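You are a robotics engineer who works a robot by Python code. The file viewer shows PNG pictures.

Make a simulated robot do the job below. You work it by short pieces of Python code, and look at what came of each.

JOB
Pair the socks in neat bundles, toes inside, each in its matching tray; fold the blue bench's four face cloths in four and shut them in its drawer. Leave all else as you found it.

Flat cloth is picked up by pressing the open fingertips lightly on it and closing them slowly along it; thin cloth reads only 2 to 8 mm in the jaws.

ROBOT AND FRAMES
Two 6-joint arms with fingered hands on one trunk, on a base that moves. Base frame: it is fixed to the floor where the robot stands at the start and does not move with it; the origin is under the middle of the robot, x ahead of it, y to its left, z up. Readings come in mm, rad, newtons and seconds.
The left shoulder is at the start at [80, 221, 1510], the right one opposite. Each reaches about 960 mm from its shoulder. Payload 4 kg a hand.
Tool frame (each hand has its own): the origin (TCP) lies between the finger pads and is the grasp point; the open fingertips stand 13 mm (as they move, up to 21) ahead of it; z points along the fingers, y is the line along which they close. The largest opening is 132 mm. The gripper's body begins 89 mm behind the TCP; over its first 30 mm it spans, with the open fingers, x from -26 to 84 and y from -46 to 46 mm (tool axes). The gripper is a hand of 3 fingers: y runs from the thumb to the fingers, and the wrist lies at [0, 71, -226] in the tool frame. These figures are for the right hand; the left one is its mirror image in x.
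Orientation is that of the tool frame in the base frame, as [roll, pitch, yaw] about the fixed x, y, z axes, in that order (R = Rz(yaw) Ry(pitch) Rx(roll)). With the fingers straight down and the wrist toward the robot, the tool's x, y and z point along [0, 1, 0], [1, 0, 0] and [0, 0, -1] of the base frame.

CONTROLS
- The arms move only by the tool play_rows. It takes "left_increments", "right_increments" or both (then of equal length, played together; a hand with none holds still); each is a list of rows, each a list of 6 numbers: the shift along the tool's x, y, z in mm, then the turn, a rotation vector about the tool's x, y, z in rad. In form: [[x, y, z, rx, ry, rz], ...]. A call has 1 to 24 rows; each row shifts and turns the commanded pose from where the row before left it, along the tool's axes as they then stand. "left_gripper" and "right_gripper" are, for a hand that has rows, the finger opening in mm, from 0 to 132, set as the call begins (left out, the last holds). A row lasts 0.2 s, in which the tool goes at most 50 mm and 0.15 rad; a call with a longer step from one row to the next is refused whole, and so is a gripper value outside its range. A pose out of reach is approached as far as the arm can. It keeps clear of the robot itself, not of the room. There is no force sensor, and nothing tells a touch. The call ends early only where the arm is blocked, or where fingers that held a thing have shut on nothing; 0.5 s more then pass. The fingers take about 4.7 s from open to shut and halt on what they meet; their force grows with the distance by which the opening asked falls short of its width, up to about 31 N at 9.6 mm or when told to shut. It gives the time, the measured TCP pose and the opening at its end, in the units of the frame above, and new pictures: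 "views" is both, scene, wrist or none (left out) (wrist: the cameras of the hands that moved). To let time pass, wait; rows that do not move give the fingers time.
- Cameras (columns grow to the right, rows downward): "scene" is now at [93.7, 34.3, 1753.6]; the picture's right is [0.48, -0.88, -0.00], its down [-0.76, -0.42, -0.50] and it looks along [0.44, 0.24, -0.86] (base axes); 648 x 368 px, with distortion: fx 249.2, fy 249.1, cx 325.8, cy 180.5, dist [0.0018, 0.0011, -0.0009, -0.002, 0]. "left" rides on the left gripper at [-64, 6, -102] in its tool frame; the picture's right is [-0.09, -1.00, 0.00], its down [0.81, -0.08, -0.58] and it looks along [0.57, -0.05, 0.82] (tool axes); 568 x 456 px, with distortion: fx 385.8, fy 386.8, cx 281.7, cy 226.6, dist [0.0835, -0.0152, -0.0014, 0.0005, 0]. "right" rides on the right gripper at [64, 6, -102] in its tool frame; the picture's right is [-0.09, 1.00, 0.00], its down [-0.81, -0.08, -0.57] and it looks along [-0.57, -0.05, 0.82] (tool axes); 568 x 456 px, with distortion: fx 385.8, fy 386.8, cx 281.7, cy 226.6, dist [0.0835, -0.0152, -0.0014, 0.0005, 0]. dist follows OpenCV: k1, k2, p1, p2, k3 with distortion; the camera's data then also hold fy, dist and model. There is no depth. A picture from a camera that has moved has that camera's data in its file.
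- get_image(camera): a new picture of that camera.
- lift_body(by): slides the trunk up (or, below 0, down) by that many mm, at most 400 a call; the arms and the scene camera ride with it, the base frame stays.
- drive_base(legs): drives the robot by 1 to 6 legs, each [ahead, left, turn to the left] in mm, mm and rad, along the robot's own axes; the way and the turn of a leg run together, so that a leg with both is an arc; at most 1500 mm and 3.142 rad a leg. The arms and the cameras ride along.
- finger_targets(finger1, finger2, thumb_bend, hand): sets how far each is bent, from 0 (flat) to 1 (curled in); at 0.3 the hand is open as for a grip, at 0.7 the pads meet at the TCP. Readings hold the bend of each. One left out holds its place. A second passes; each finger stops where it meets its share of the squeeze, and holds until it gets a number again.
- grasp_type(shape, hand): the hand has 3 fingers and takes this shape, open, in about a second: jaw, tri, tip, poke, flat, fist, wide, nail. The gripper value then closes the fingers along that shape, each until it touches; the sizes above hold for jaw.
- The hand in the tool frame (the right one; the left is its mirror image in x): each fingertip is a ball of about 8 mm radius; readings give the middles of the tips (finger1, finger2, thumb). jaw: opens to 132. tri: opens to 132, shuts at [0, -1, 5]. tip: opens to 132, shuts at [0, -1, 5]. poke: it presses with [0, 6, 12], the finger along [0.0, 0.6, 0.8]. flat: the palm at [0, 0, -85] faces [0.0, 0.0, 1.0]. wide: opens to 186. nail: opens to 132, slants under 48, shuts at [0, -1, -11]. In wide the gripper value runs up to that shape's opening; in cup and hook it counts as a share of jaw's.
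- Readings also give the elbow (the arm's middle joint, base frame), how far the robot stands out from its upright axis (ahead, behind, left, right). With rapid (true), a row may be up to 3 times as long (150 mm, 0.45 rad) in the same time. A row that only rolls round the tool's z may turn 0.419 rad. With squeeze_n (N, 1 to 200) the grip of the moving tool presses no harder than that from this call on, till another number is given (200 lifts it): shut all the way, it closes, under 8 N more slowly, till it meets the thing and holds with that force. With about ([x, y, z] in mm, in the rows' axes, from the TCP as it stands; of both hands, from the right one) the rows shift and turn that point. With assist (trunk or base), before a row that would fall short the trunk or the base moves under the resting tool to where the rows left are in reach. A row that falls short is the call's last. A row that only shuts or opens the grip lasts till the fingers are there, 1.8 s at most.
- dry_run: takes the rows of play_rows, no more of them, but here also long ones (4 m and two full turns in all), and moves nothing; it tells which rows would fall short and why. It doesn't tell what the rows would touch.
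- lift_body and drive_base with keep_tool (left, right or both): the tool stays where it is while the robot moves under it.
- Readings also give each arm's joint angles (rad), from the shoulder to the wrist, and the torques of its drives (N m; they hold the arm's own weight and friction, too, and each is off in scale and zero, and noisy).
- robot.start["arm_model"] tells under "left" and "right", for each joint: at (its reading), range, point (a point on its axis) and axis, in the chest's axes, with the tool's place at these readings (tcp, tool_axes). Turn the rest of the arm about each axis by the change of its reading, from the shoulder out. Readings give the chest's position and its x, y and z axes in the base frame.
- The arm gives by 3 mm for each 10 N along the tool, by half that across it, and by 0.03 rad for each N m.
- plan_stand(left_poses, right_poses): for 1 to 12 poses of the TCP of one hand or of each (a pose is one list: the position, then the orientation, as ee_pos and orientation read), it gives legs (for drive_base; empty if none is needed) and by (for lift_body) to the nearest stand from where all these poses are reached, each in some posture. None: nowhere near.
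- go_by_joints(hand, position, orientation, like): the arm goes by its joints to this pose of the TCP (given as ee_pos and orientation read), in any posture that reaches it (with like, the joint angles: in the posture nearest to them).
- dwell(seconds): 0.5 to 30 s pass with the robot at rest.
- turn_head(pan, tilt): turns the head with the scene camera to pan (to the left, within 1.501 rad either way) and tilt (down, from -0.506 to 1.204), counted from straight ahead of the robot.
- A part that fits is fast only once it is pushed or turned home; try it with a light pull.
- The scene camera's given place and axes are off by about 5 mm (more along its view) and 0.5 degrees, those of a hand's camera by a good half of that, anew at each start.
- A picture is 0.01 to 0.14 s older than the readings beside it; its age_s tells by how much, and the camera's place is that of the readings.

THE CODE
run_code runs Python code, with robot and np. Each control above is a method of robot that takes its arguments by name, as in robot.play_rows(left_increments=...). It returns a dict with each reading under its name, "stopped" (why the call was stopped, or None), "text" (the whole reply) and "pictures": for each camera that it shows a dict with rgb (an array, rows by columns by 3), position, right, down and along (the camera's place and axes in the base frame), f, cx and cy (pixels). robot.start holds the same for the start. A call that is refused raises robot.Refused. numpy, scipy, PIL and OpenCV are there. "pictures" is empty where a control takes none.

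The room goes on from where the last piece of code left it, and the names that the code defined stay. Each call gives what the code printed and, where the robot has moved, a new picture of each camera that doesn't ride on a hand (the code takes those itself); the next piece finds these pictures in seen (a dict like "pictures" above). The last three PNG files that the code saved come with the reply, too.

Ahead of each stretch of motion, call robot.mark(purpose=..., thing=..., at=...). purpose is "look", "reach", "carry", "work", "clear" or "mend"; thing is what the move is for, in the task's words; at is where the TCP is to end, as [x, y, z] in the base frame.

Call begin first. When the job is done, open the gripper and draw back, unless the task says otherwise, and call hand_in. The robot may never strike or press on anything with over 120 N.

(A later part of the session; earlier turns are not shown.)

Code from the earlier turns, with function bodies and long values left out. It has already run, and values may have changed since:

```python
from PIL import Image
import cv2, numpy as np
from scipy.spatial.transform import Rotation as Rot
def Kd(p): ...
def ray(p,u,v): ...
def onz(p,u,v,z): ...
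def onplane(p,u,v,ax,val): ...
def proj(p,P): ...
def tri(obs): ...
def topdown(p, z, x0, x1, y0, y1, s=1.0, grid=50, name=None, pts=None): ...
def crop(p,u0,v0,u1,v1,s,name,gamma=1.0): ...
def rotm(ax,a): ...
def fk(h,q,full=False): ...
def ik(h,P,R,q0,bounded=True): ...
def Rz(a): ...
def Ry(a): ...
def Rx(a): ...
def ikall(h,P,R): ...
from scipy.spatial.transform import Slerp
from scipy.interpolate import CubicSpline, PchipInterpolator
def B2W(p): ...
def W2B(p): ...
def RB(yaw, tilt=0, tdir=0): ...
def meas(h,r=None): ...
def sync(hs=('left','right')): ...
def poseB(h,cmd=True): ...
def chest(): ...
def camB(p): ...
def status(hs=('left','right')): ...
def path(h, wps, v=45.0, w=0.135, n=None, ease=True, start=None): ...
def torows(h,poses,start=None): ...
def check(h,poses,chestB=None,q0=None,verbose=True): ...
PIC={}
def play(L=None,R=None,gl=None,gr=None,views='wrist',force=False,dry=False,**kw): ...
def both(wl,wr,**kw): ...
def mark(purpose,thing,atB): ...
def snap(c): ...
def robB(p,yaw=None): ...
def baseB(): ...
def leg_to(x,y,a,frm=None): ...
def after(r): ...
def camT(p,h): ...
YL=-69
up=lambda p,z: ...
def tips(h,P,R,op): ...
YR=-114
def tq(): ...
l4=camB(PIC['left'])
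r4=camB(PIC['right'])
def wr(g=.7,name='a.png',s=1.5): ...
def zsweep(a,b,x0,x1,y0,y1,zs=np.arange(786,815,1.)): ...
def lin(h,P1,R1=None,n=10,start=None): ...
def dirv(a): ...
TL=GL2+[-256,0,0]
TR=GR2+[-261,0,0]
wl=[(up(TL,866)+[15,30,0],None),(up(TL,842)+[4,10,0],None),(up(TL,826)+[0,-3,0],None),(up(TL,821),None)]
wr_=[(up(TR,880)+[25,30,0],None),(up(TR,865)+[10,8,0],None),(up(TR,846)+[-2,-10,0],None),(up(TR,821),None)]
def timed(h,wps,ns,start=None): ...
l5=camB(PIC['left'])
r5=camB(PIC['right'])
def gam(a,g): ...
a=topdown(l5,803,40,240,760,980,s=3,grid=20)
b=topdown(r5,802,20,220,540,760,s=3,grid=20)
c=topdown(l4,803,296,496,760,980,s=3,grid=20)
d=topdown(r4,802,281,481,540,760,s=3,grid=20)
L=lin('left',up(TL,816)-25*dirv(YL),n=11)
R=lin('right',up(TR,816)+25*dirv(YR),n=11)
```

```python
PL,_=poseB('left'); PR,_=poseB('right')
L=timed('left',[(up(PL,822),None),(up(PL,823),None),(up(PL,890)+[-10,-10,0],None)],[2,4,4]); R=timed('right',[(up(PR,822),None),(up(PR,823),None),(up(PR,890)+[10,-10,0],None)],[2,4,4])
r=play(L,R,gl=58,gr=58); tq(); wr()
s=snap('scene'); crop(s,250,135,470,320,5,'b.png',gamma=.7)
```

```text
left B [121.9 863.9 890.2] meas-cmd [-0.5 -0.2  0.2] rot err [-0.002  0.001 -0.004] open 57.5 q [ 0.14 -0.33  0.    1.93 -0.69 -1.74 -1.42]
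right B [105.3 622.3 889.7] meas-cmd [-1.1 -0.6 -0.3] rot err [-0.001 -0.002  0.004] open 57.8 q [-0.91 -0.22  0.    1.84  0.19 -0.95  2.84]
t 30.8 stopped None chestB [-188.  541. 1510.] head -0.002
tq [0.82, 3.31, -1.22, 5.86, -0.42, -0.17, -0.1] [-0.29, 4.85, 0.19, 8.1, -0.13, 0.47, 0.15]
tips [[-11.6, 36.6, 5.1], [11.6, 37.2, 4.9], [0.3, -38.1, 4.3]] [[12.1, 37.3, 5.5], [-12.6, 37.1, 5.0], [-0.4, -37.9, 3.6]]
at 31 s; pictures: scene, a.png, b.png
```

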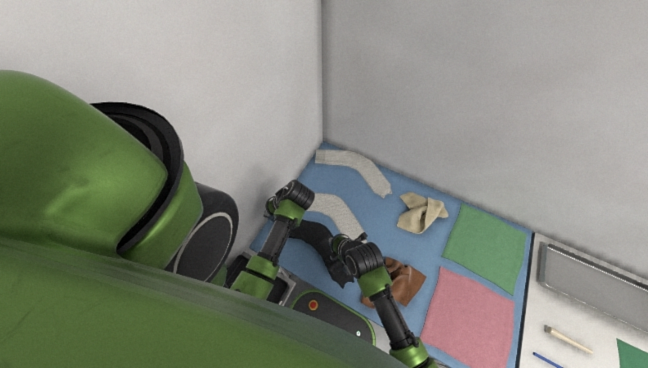

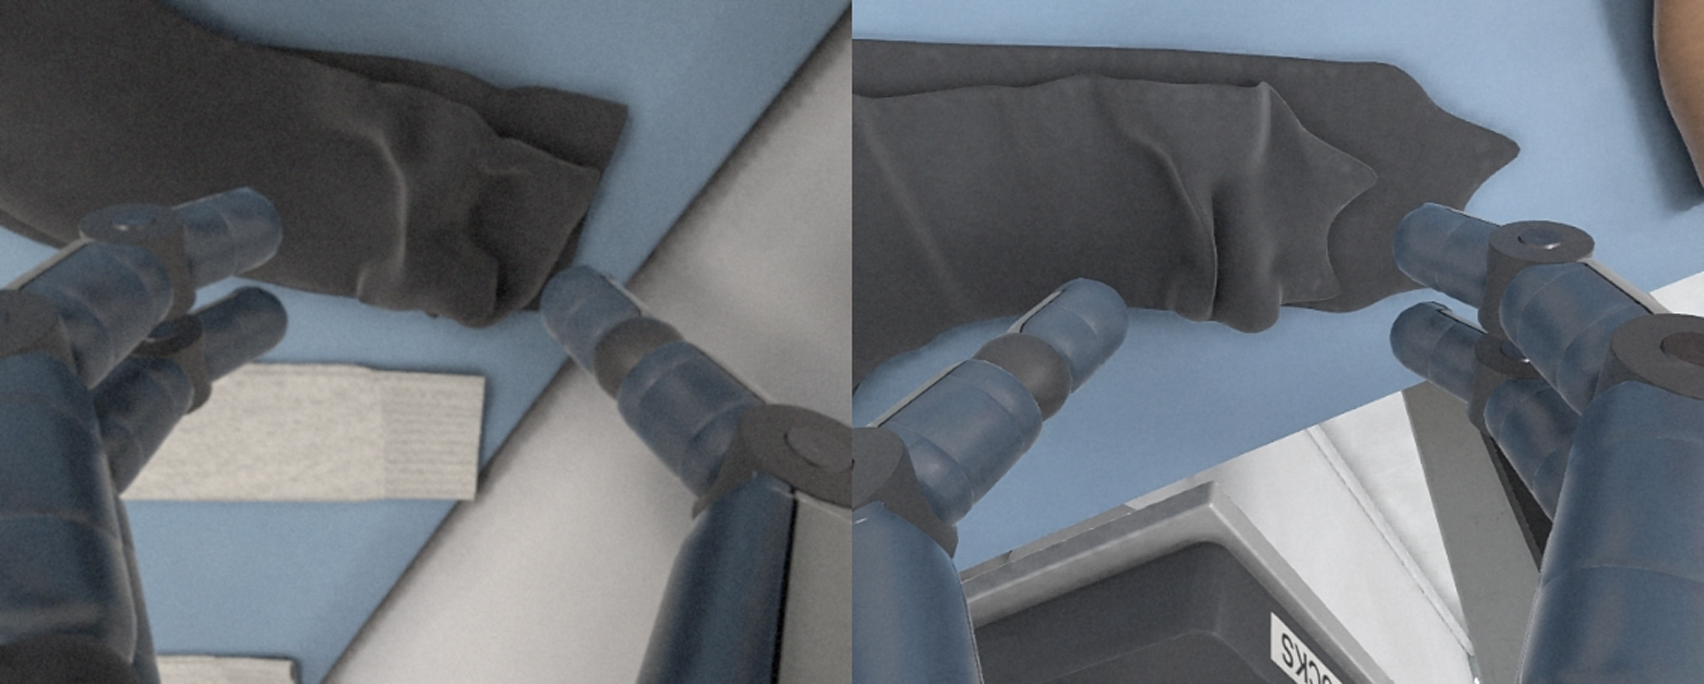

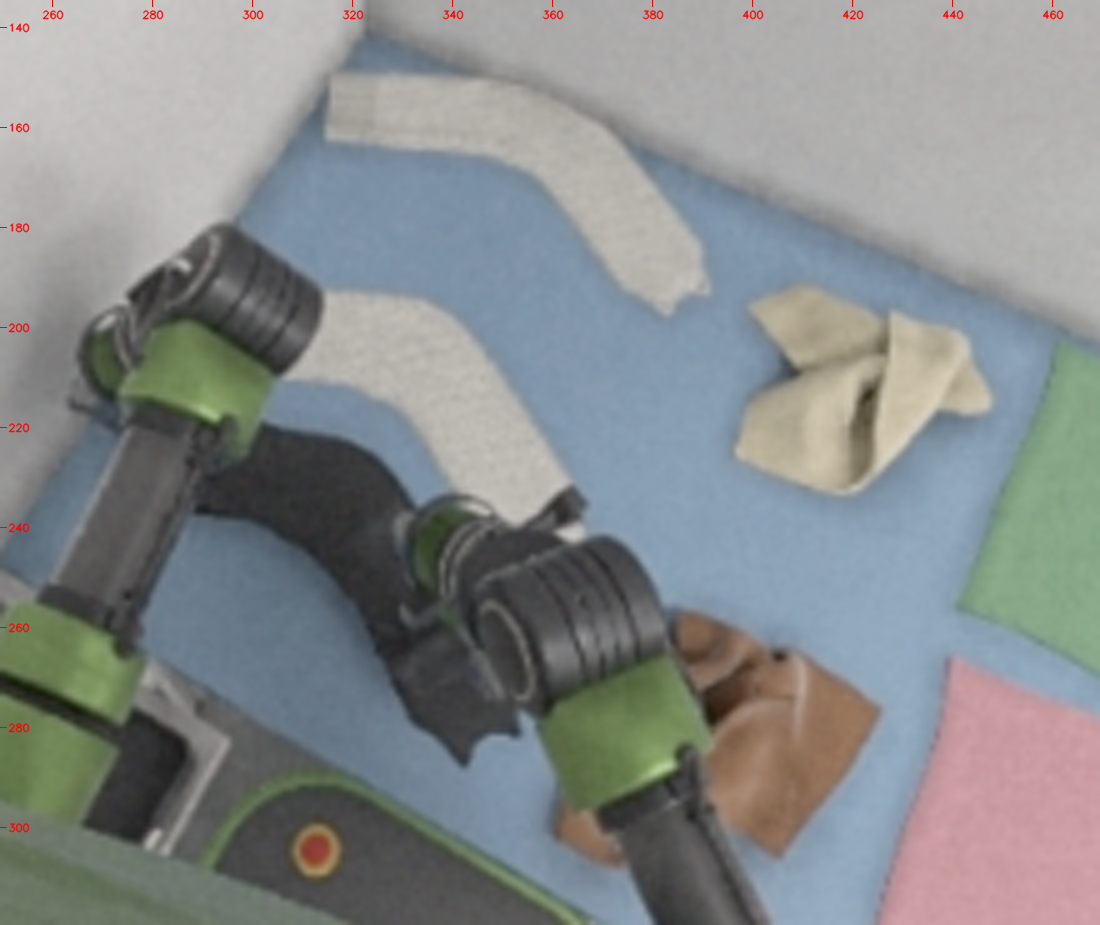

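```python
l6=camB(PIC['left']); r6=camB(PIC['right']); s6=s
a=topdown(l6,804,0,280,720,980,s=2.5,grid=20); b=topdown(r6,803,0,280,520,780,s=2.5,grid=20)
c=topdown(s6,803,0,280,480,1000,s=2.5,grid=20)
Image.fromarray(gam(np.vstack([np.hstack([a,b]),c]),.6)).save('a.png')
```

```text
at 31 s; pictures: a.png
```

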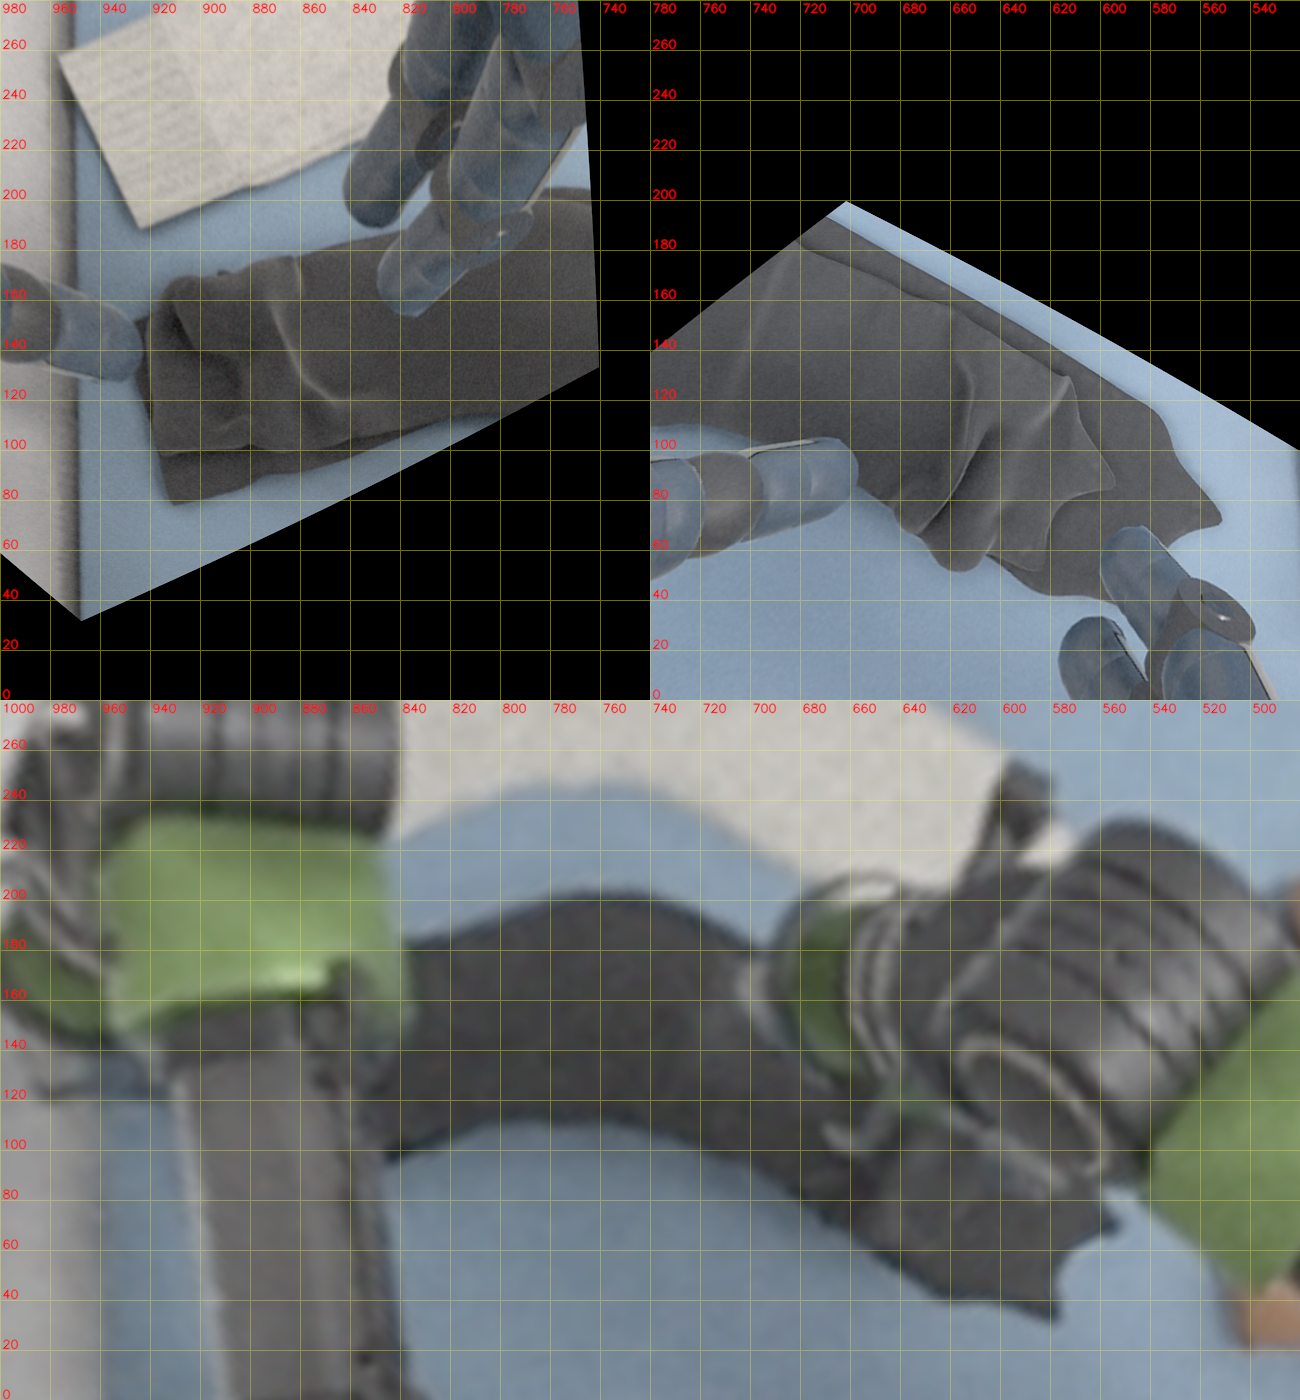

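```python
for p,y in [((82,616,814),-112),((82,616,850),-112),((110,680,880),-105),((155,770,835),-92),((133,885,816),-78),((150,800,890),-88),((135,700,840),-105)]:
    check('left',[(np.array(p,float),RB(y))])
wl=[(np.array([105,720,885.]),RB(-95)),(np.array([83,618,850.]),RB(-113))]
wr_=[(np.array([150,500,925.]),RB(-105)),(np.array([200,380,930.]),RB(-100))]
L,R=both(wl,wr_); play(L,R,dry=True)
print(robot.dry_run(left_increments=torows('left',L),right_increments=torows('right',R))['text'][:400])
```

```text
check left n 1 err 0.0 margin 0.26 (j5) jump 1.05 qend [-0.9  -0.27  0.    1.66 -0.6  -1.75 -1.05]
 check left n 1 err 0.0 margin 0.17 (j5) jump 1.05 qend [-0.9  -0.29  0.    1.78 -0.62 -1.83 -1.11]
 check left n 1 err 0.0 margin 0.20 (j5) jump 0.78 qend [-0.64 -0.34  0.    1.91 -0.66 -1.81 -1.28]
 check left n 1 err 0.0 margin 0.40 (j5) jump 0.37 qend [-0.23 -0.27  0.    1.73 -0.68 -1.6  -1.35]
 check left n 1 err 0.0 margin 0.57 (j5) jump 0.30 qend [ 0.21 -0.28  0.    1.67 -0.71 -1.44 -1.46]
 check left n 1 err 0.0 margin 0.31 (j5) jump 0.26 qend [-0.12 -0.31  0.    1.92 -0.69 -1.7  -1.48]
 check left n 1 err 0.0 margin 0.36 (j5) jump 0.66 qend [-0.52 -0.3   0.    1.76 -0.67 -1.65 -1.3 ]
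 check left n 8 err 0.0 margin 0.17 (j5) jump 0.17 qend [-0.9  -0.29  0.    1.79 -0.62 -1.82 -1.13]
 check right n 8 err 0.0 margin 0.26 (j6) jump 0.19 qend [ 0.03 -0.22  0.    1.96  0.69 -1.61  1.79]
every row is in reach
left fingertips at the last pose, as now bent (base frame): [[765.0, 648.0, 845.0], [785.0, 636.0, 845.0], [814.0, 706.0, 846.0]]
right fingertips at the last pose, as now bent (base frame): [[875.0, 382.0, 925.0], [852.0, 390.0, 925.0], [887.0, 457.0, 926.0]]
at 31 s; pictures: scene
```

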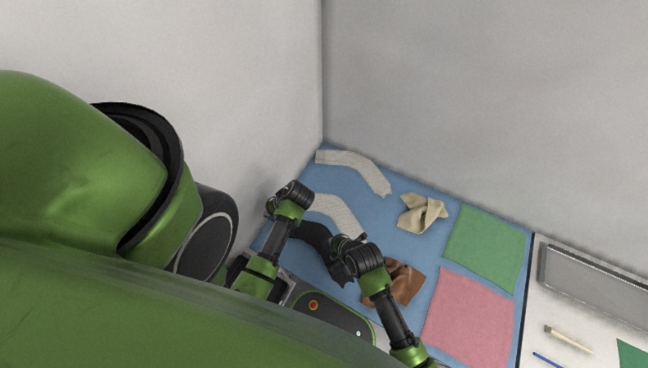

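```python
G=np.array([82,617,813.5]); YT=-114
wl=[(np.array([105,720,885.]),RB(-95)),(up(G,850),RB(YT)),(up(G,826),RB(YT))]
wr_=[(np.array([150,500,925.]),RB(-105)),(np.array([200,380,930.]),RB(-100))]
L=timed('left',wl,[5,4,2]); R=timed('right',wr_,[4,5]); L+=lin('left',G,n=3,start=L[-1])
mark('reach','toes of the black socks',G)
r=play(L,R,gl=44); tq(); wr()
```

```text
left B [ 82.  615.6 817.4] meas-cmd [ 0.  -1.4  3.9] rot err [ 0.005 -0.005  0.002] open 42.8 q [-0.92 -0.28  0.    1.67 -0.62 -1.74 -1.07]
right B [199.4 380.  930.1] meas-cmd [-0.6 -0.   0.1] rot err [ 0.001  0.002 -0.001] open 57.8 q [ 0.03 -0.23  0.    1.97  0.69 -1.61  1.79]
t 35.1 stopped None chestB [-188.  540. 1510.] head -0.002
tq [0.52, 1.54, -1.17, 3.06, 0.52, 0.24, -0.05] [-0.35, 3.43, 0.13, 8.4, 0.32, 0.0, 0.2]
tips [[-11.7, 30.2, 5.7], [12.4, 30.0, 6.1], [-0.5, -30.8, 3.7]] [[12.1, 37.3, 5.5], [-12.6, 37.1, 5.0], [-0.4, -37.9, 3.6]]
at 35 s; pictures: scene, a.png
```

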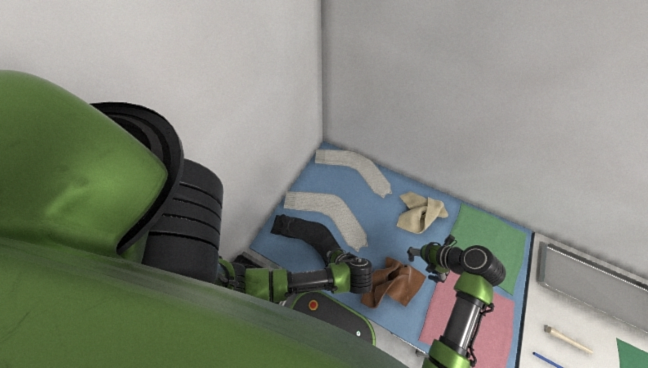

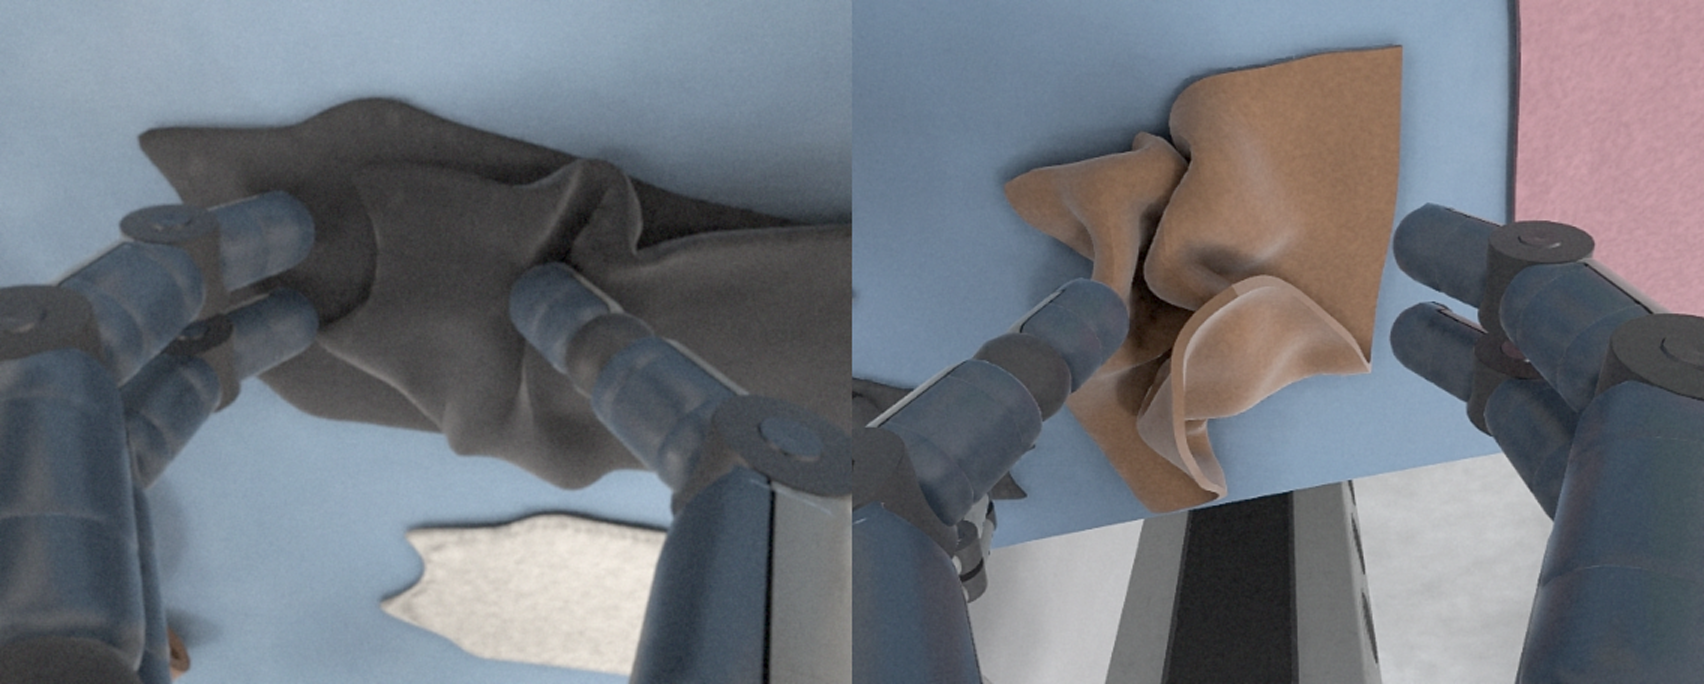

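```python
G2=G-14*dirv(YT)
L=lin('left',G2,n=8); L+=[L[-1]]*3
mark('work','toes of the black socks',(152,760,835))
r=play(L,gl=0); tq(); a1=PIC['left']['rgb'].copy()
L=timed('left',[(np.array([93,640,840.]),RB(-113)),(np.array([108,668,868.]),RB(-110))],[2,2])
r=play(L)
def wl_(a1=None,g=.7,c='left',s=1.5,name='a.png'):
    a=PIC[c]['rgb'] if a1 is None else np.hstack([a1,PIC[c]['rgb']])
    Image.fromarray(cv2.resize(gam(a,g),None,fx=s,fy=s,interpolation=cv2.INTER_CUBIC)).save(name)
wl_(a1)
def sc(u0=250,v0=135,u1=470,v1=320,s=5,name='b.png',g=.7):
    q=snap('scene'); crop(q,u0,v0,u1,v1,s,name,gamma=g); return q
sc();
```

```text
left B [ 88.  629.5 815.2] meas-cmd [ 0.3 -0.3  1.7] rot err [-0.001 -0.002  0.002] open 9.5 q [-0.86 -0.29  0.    1.68 -0.63 -1.7  -1.11]
t 37.6 stopped None chestB [-188.  540. 1510.] head -0.002
tq [1.04, 1.8, -1.13, 5.08, 0.04, -0.08, -0.12] [0.04, 3.52, 0.04, 8.44, 0.31, 0.11, 0.23]
tips [[-12.0, -3.2, 1.7], [12.0, -3.1, 1.9], [-0.5, -16.6, -0.4]] [[12.1, 37.3, 5.5], [-12.6, 37.1, 5.0], [-0.4, -37.9, 3.6]]
left B [107.5 667.9 868.4] meas-cmd [-0.5 -0.1  0.4] rot err [-0.005  0.002  0.   ] open 8.2 q [-0.69 -0.35  0.    1.88 -0.66 -1.76 -1.28]
t 39.0 stopped None chestB [-188.  540. 1510.] head -0.002
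at 41 s; pictures: scene, a.png, b.png
```

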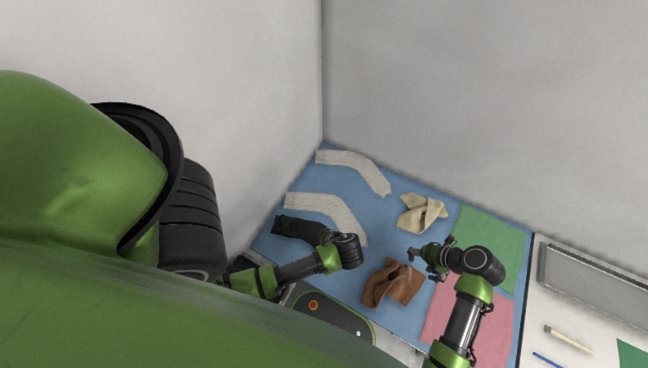

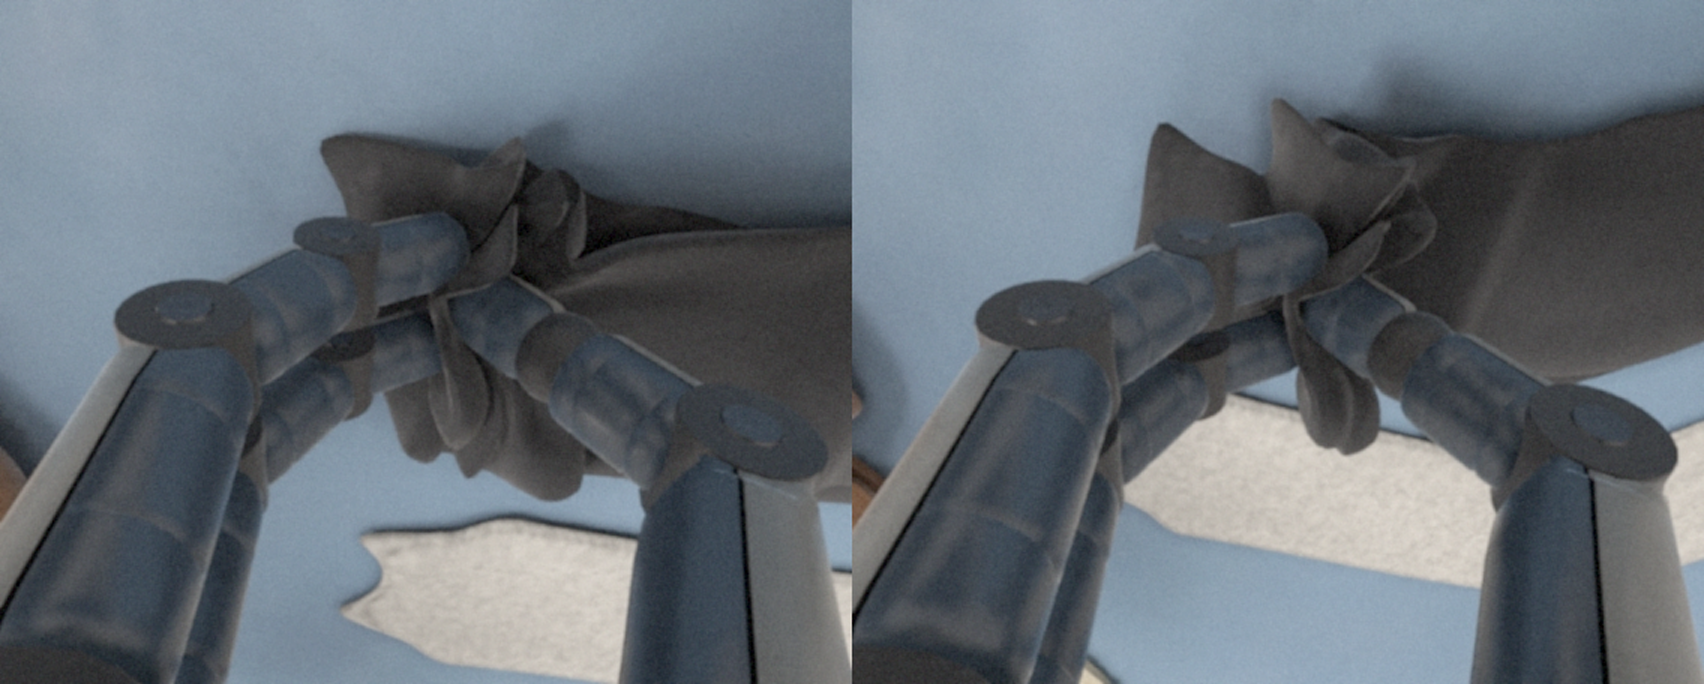

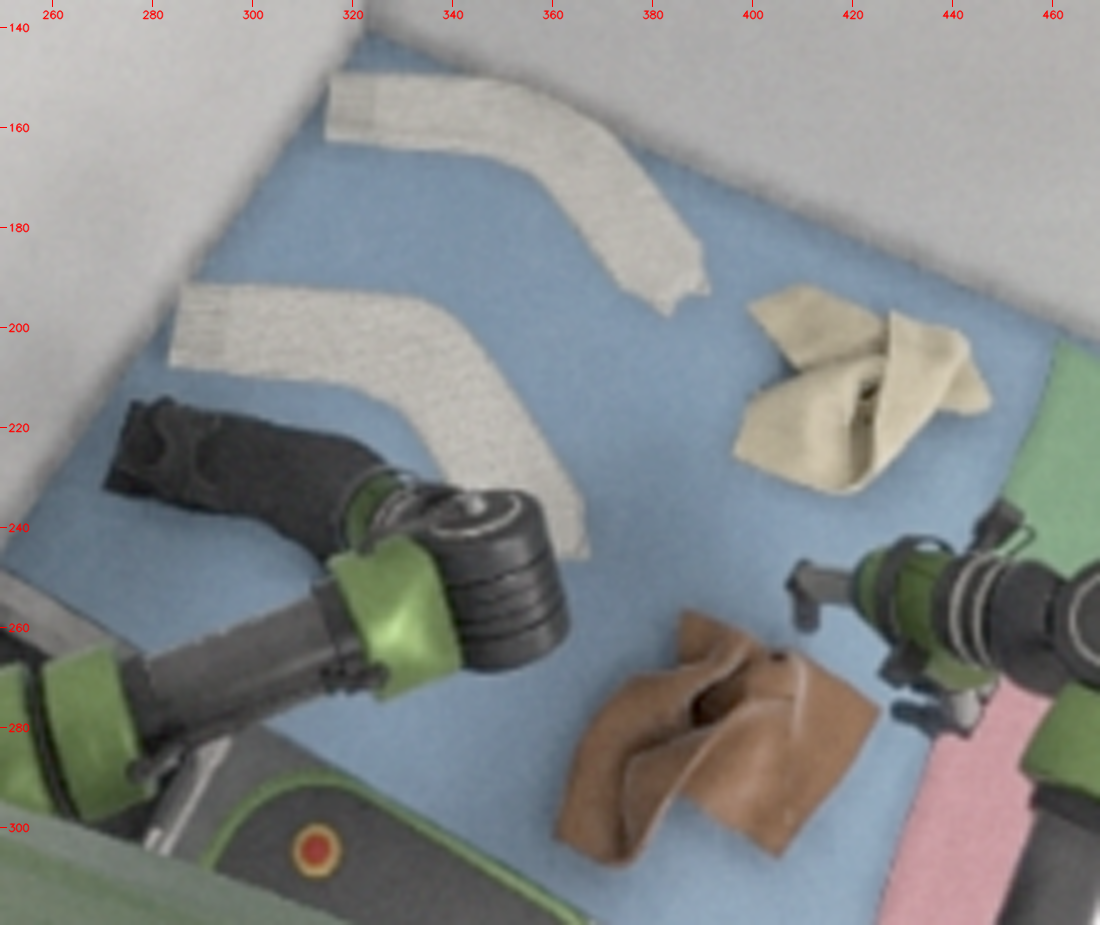

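```python
L=timed('left',[(np.array([130,705,876.]),RB(-105)),(np.array([150,748,858.]),RB(-98)),(np.array([157,770,830.]),RB(-94))],[2,2,3])
r=play(L); a1=PIC['left']['rgb'].copy()
mark('clear','toes of the black socks',(150,800,890))
L=lin('left',(157,770,830),n=4)+timed('left',[(np.array([157,772,850.]),RB(-94)),(np.array([145,820,892.]),RB(-84))],[3,4])
r=play(L,gl=40); wl_(a1); sc();
```

```text
left B [156.8 770.3 830.3] meas-cmd [-0.2  0.3  0.3] rot err [-0.001  0.003 -0.003] open 8.2 q [-0.23 -0.28  0.    1.72 -0.69 -1.57 -1.37]
t 46.4 stopped None chestB [-188.  540. 1510.] head -0.002
left B [144.1 820.3 891.9] meas-cmd [-0.9  0.3 -0.1] rot err [0.001 0.003 0.002] open 39.8 q [-0.04 -0.32  0.    1.93 -0.7  -1.7  -1.48]
t 50.0 stopped None chestB [-188.  540. 1510.] head -0.002
at 50 s; pictures: scene, a.png, b.png
```

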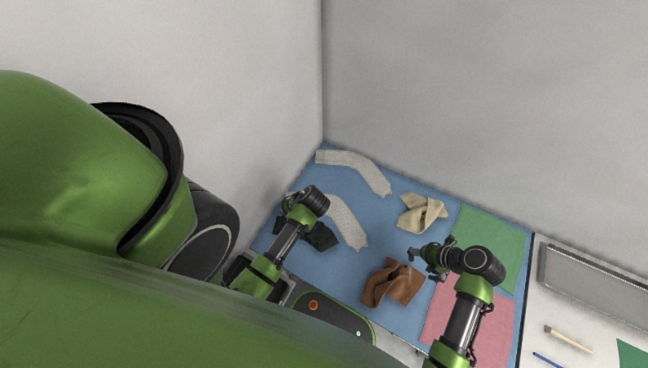

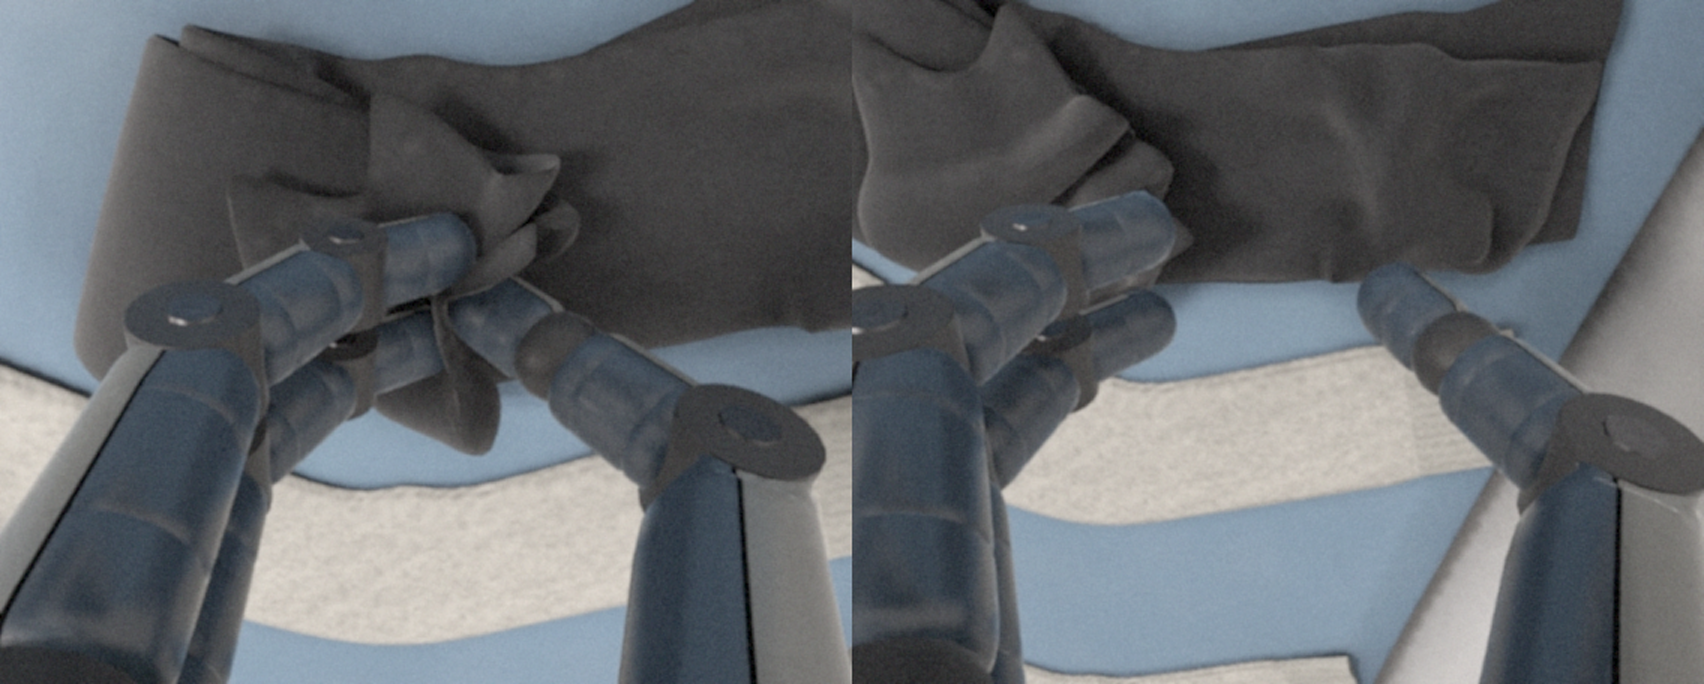

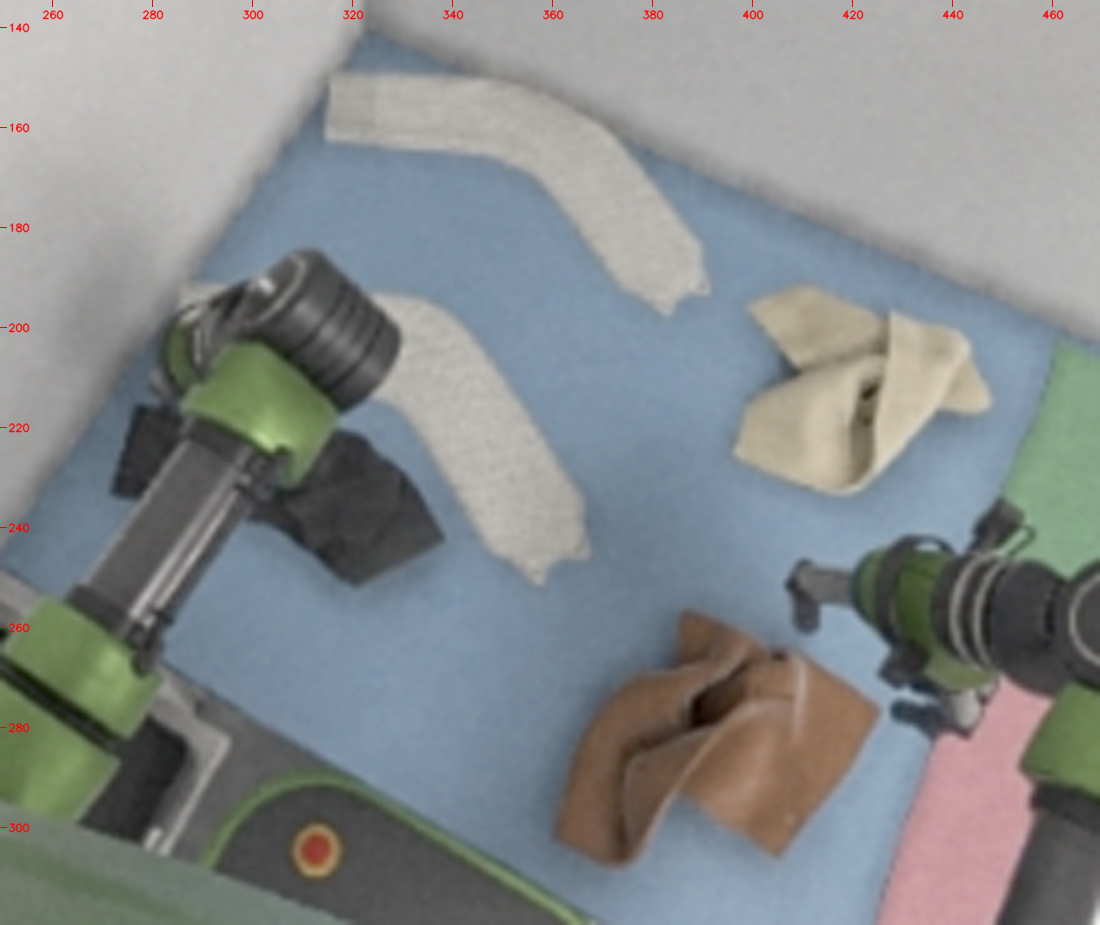

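```python
l7=camB(PIC['left']); s7=camB(PIC['scene'])
a=topdown(l7,806,40,260,660,980,s=2.5,grid=20); c=topdown(s7,806,40,260,660,980,s=2.5,grid=20)
Image.fromarray(gam(np.hstack([a,c]),.6)).save('a.png')
```

```text
at 50 s; pictures: a.png
```

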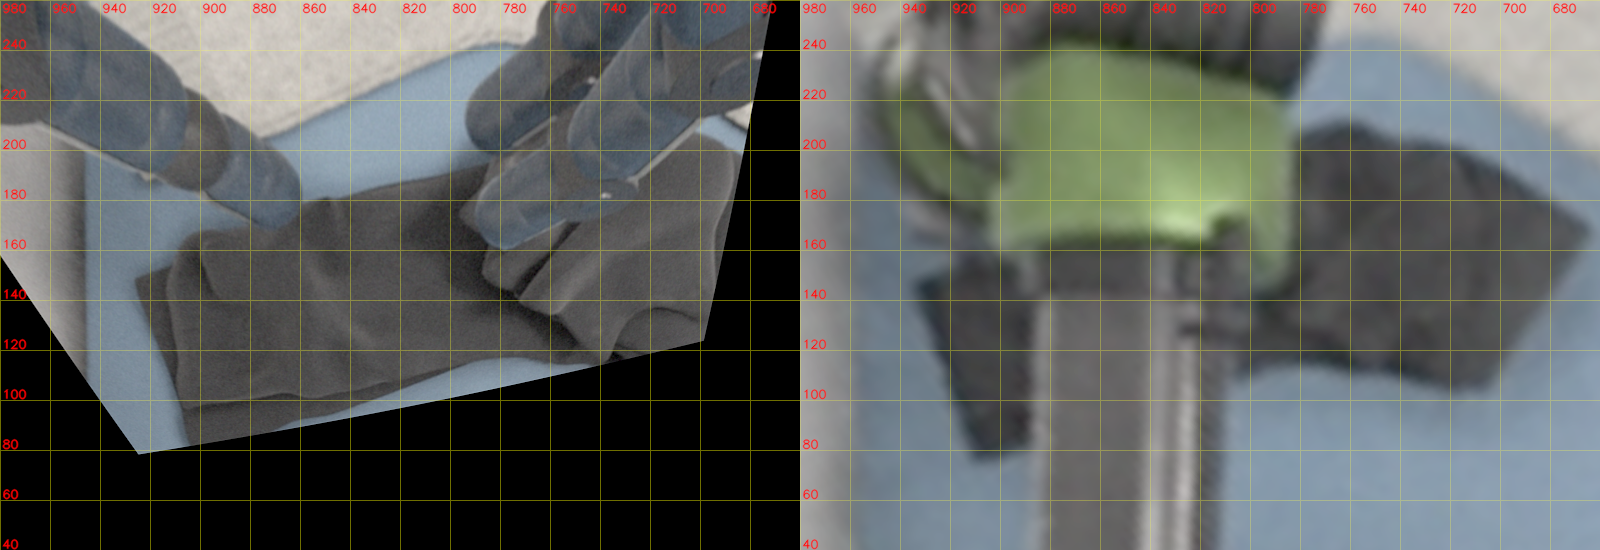

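```python
G=np.array([130,877,814.]); YT=-78
L=timed('left',[(up(G,850)+[2,-6,0],RB(YT)),(up(G,825),RB(YT)),(G,RB(YT))],[3,2,3])
mark('reach','cuffs of the black socks',G)
r=play(L,gl=36); a1=PIC['left']['rgb'].copy()
G2=G+14*dirv(YT)
L=lin('left',G2,n=7); L+=[L[-1]]*3
mark('work','cuffs of the black socks',(140,695,840))
r=play(L,gl=0); tq(); a2=PIC['left']['rgb'].copy()
L=timed('left',[(np.array([137,853,845.]),RB(-80)),(np.array([145,820,880.]),RB(-85))],[2,2])
r=play(L); wl_(np.hstack([a1,a2]),s=1.1)
```

```text
left B [129.7 877.2 817.1] meas-cmd [-0.3  0.2  3.1] rot err [-0.001 -0.003 -0.001] open 36.7 q [ 0.18 -0.3   0.    1.69 -0.7  -1.45 -1.44]
t 52.2 stopped None chestB [-188.  540. 1510.] head -0.002
left B [133.1 864.2 817.2] meas-cmd [0.2 0.9 3.2] rot err [ 0.002 -0.003 -0.001] open 2.0 q [ 0.13 -0.3   0.    1.69 -0.7  -1.48 -1.4 ]
t 55.1 stopped None chestB [-188.  540. 1510.] head -0.002
tq [0.72, 1.63, -1.19, 3.31, -0.08, 0.04, -0.03] [0.34, 4.13, -0.11, 8.39, 0.31, 0.1, 0.23]
tips [[-12.3, 4.2, 5.2], [11.3, 5.5, 4.8], [0.3, -11.6, 3.3]] [[12.1, 37.3, 5.5], [-12.6, 37.1, 5.0], [-0.4, -37.9, 3.6]]
left B [144.4 820.7 880.1] meas-cmd [-0.6  0.7  0.1] rot err [0.001 0.005 0.002] open 2.0 q [-0.04 -0.32  0.    1.9  -0.7  -1.66 -1.48]
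t 56.7 stopped None chestB [-187.  540. 1510.] head -0.002
at 57 s; pictures: scene, a.png
```

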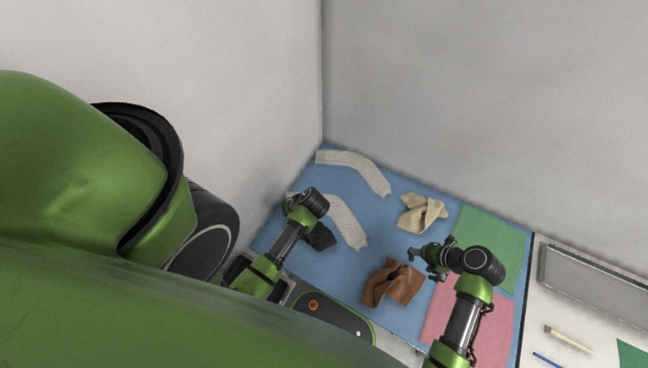

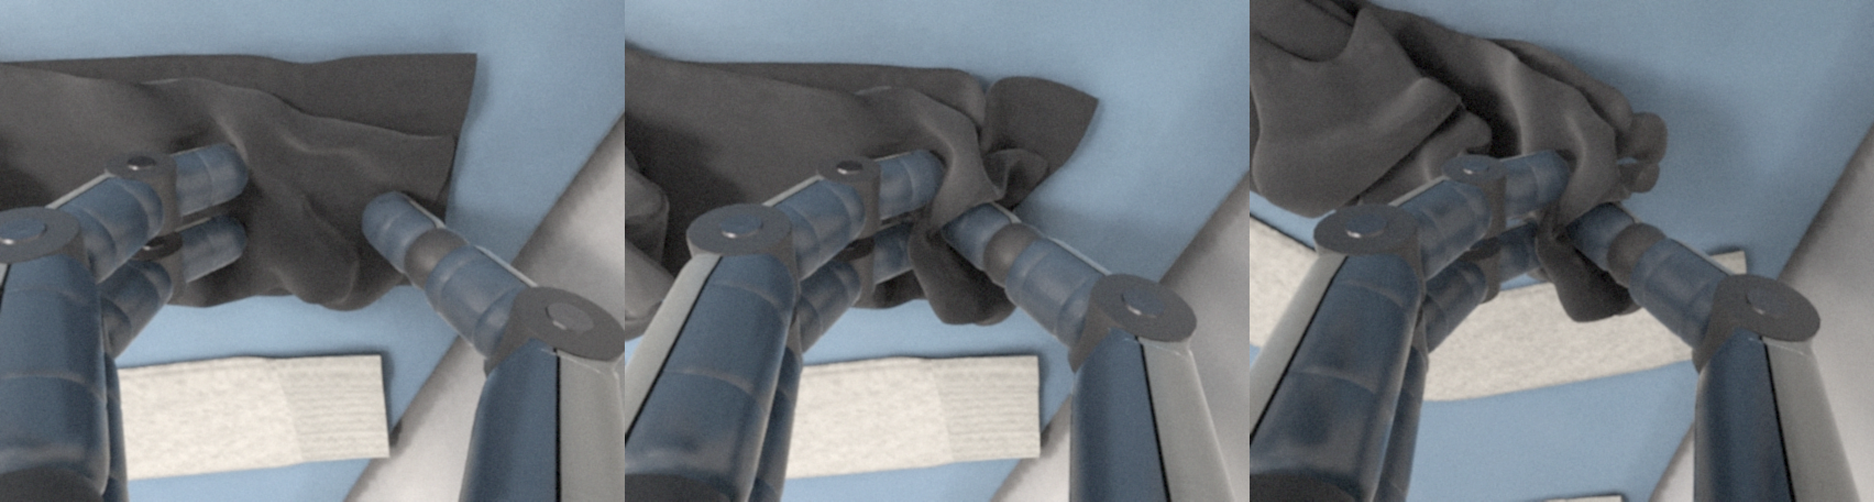

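```python
L=timed('left',[(np.array([150,785,898.]),RB(-90)),(np.array([151,745,892.]),RB(-96)),(np.array([146,712,866.]),RB(-102)),(np.array([141,694,843.]),RB(-105))],[2,2,2,2])
r=play(L); wl_(); sc();
```

```text
left B [140.6 694.6 843.5] meas-cmd [-0.4  0.6  0.5] rot err [ 0.005 -0.001 -0.   ] open 2.0 q [-0.53 -0.29  0.    1.76 -0.68 -1.67 -1.3 ]
t 58.9 stopped None chestB [-188.  540. 1510.] head -0.002
at 60 s; pictures: scene, a.png, b.png
```

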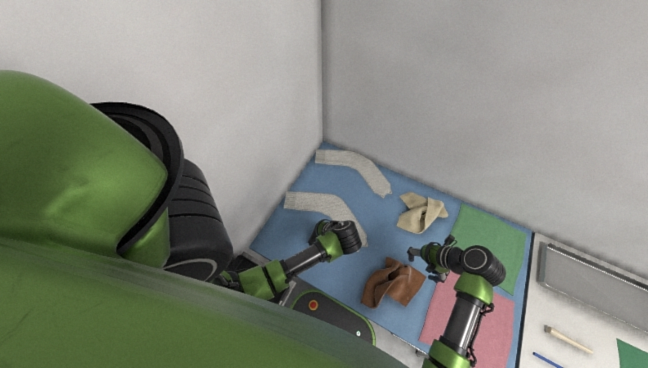

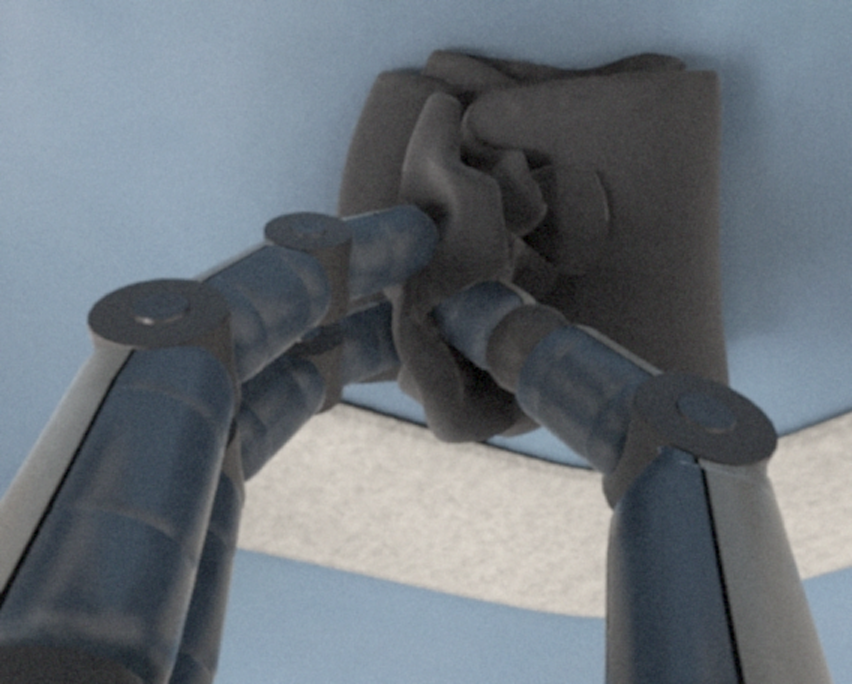

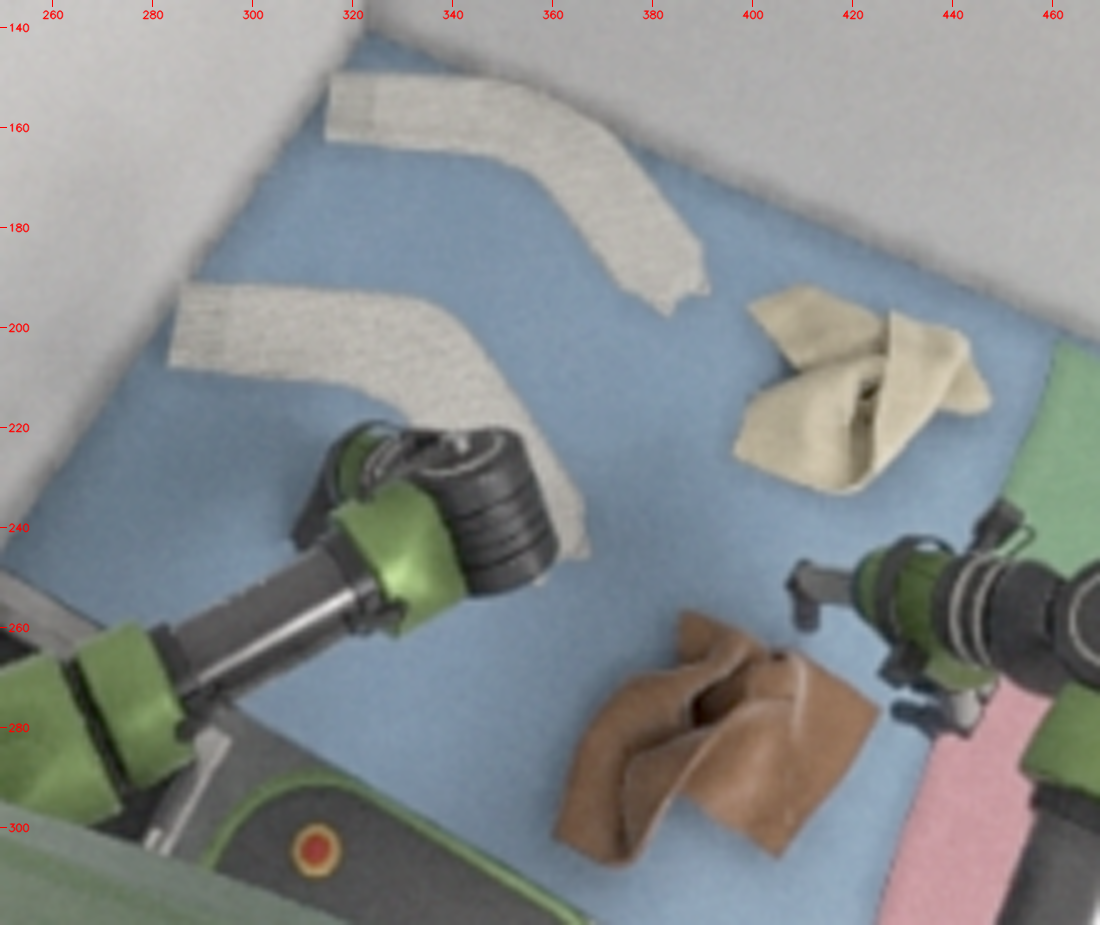

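```python
r=play(lin('left',(139,688,834),RB(-106),n=2),views=None)
mark('clear','cuffs of the black socks',(120,715,900))
L=lin('left',(139,688,834),n=4)+timed('left',[(np.array([138,684,858.]),RB(-106)),(np.array([135,715,900.]),RB(-98))],[3,3])
r=play(L,gl=36); wl_(); sc();
```

```text
left B [139.1 688.6 835.1] meas-cmd [0.1 0.6 1.1] rot err [ 0.005 -0.002  0.   ] open 2.0 q [-0.56 -0.28  0.    1.73 -0.68 -1.66 -1.28]
t 60.3 stopped None chestB [-188.  540. 1510.] head -0.002
left B [134.3 715.3 900.3] meas-cmd [-0.7  0.3  0.3] rot err [ 0.002  0.002 -0.003] open 36.4 q [-0.46 -0.33  0.    1.96 -0.68 -1.82 -1.36]
t 63.7 stopped None chestB [-188.  540. 1510.] head -0.002
at 64 s; pictures: scene, a.png, b.png
```

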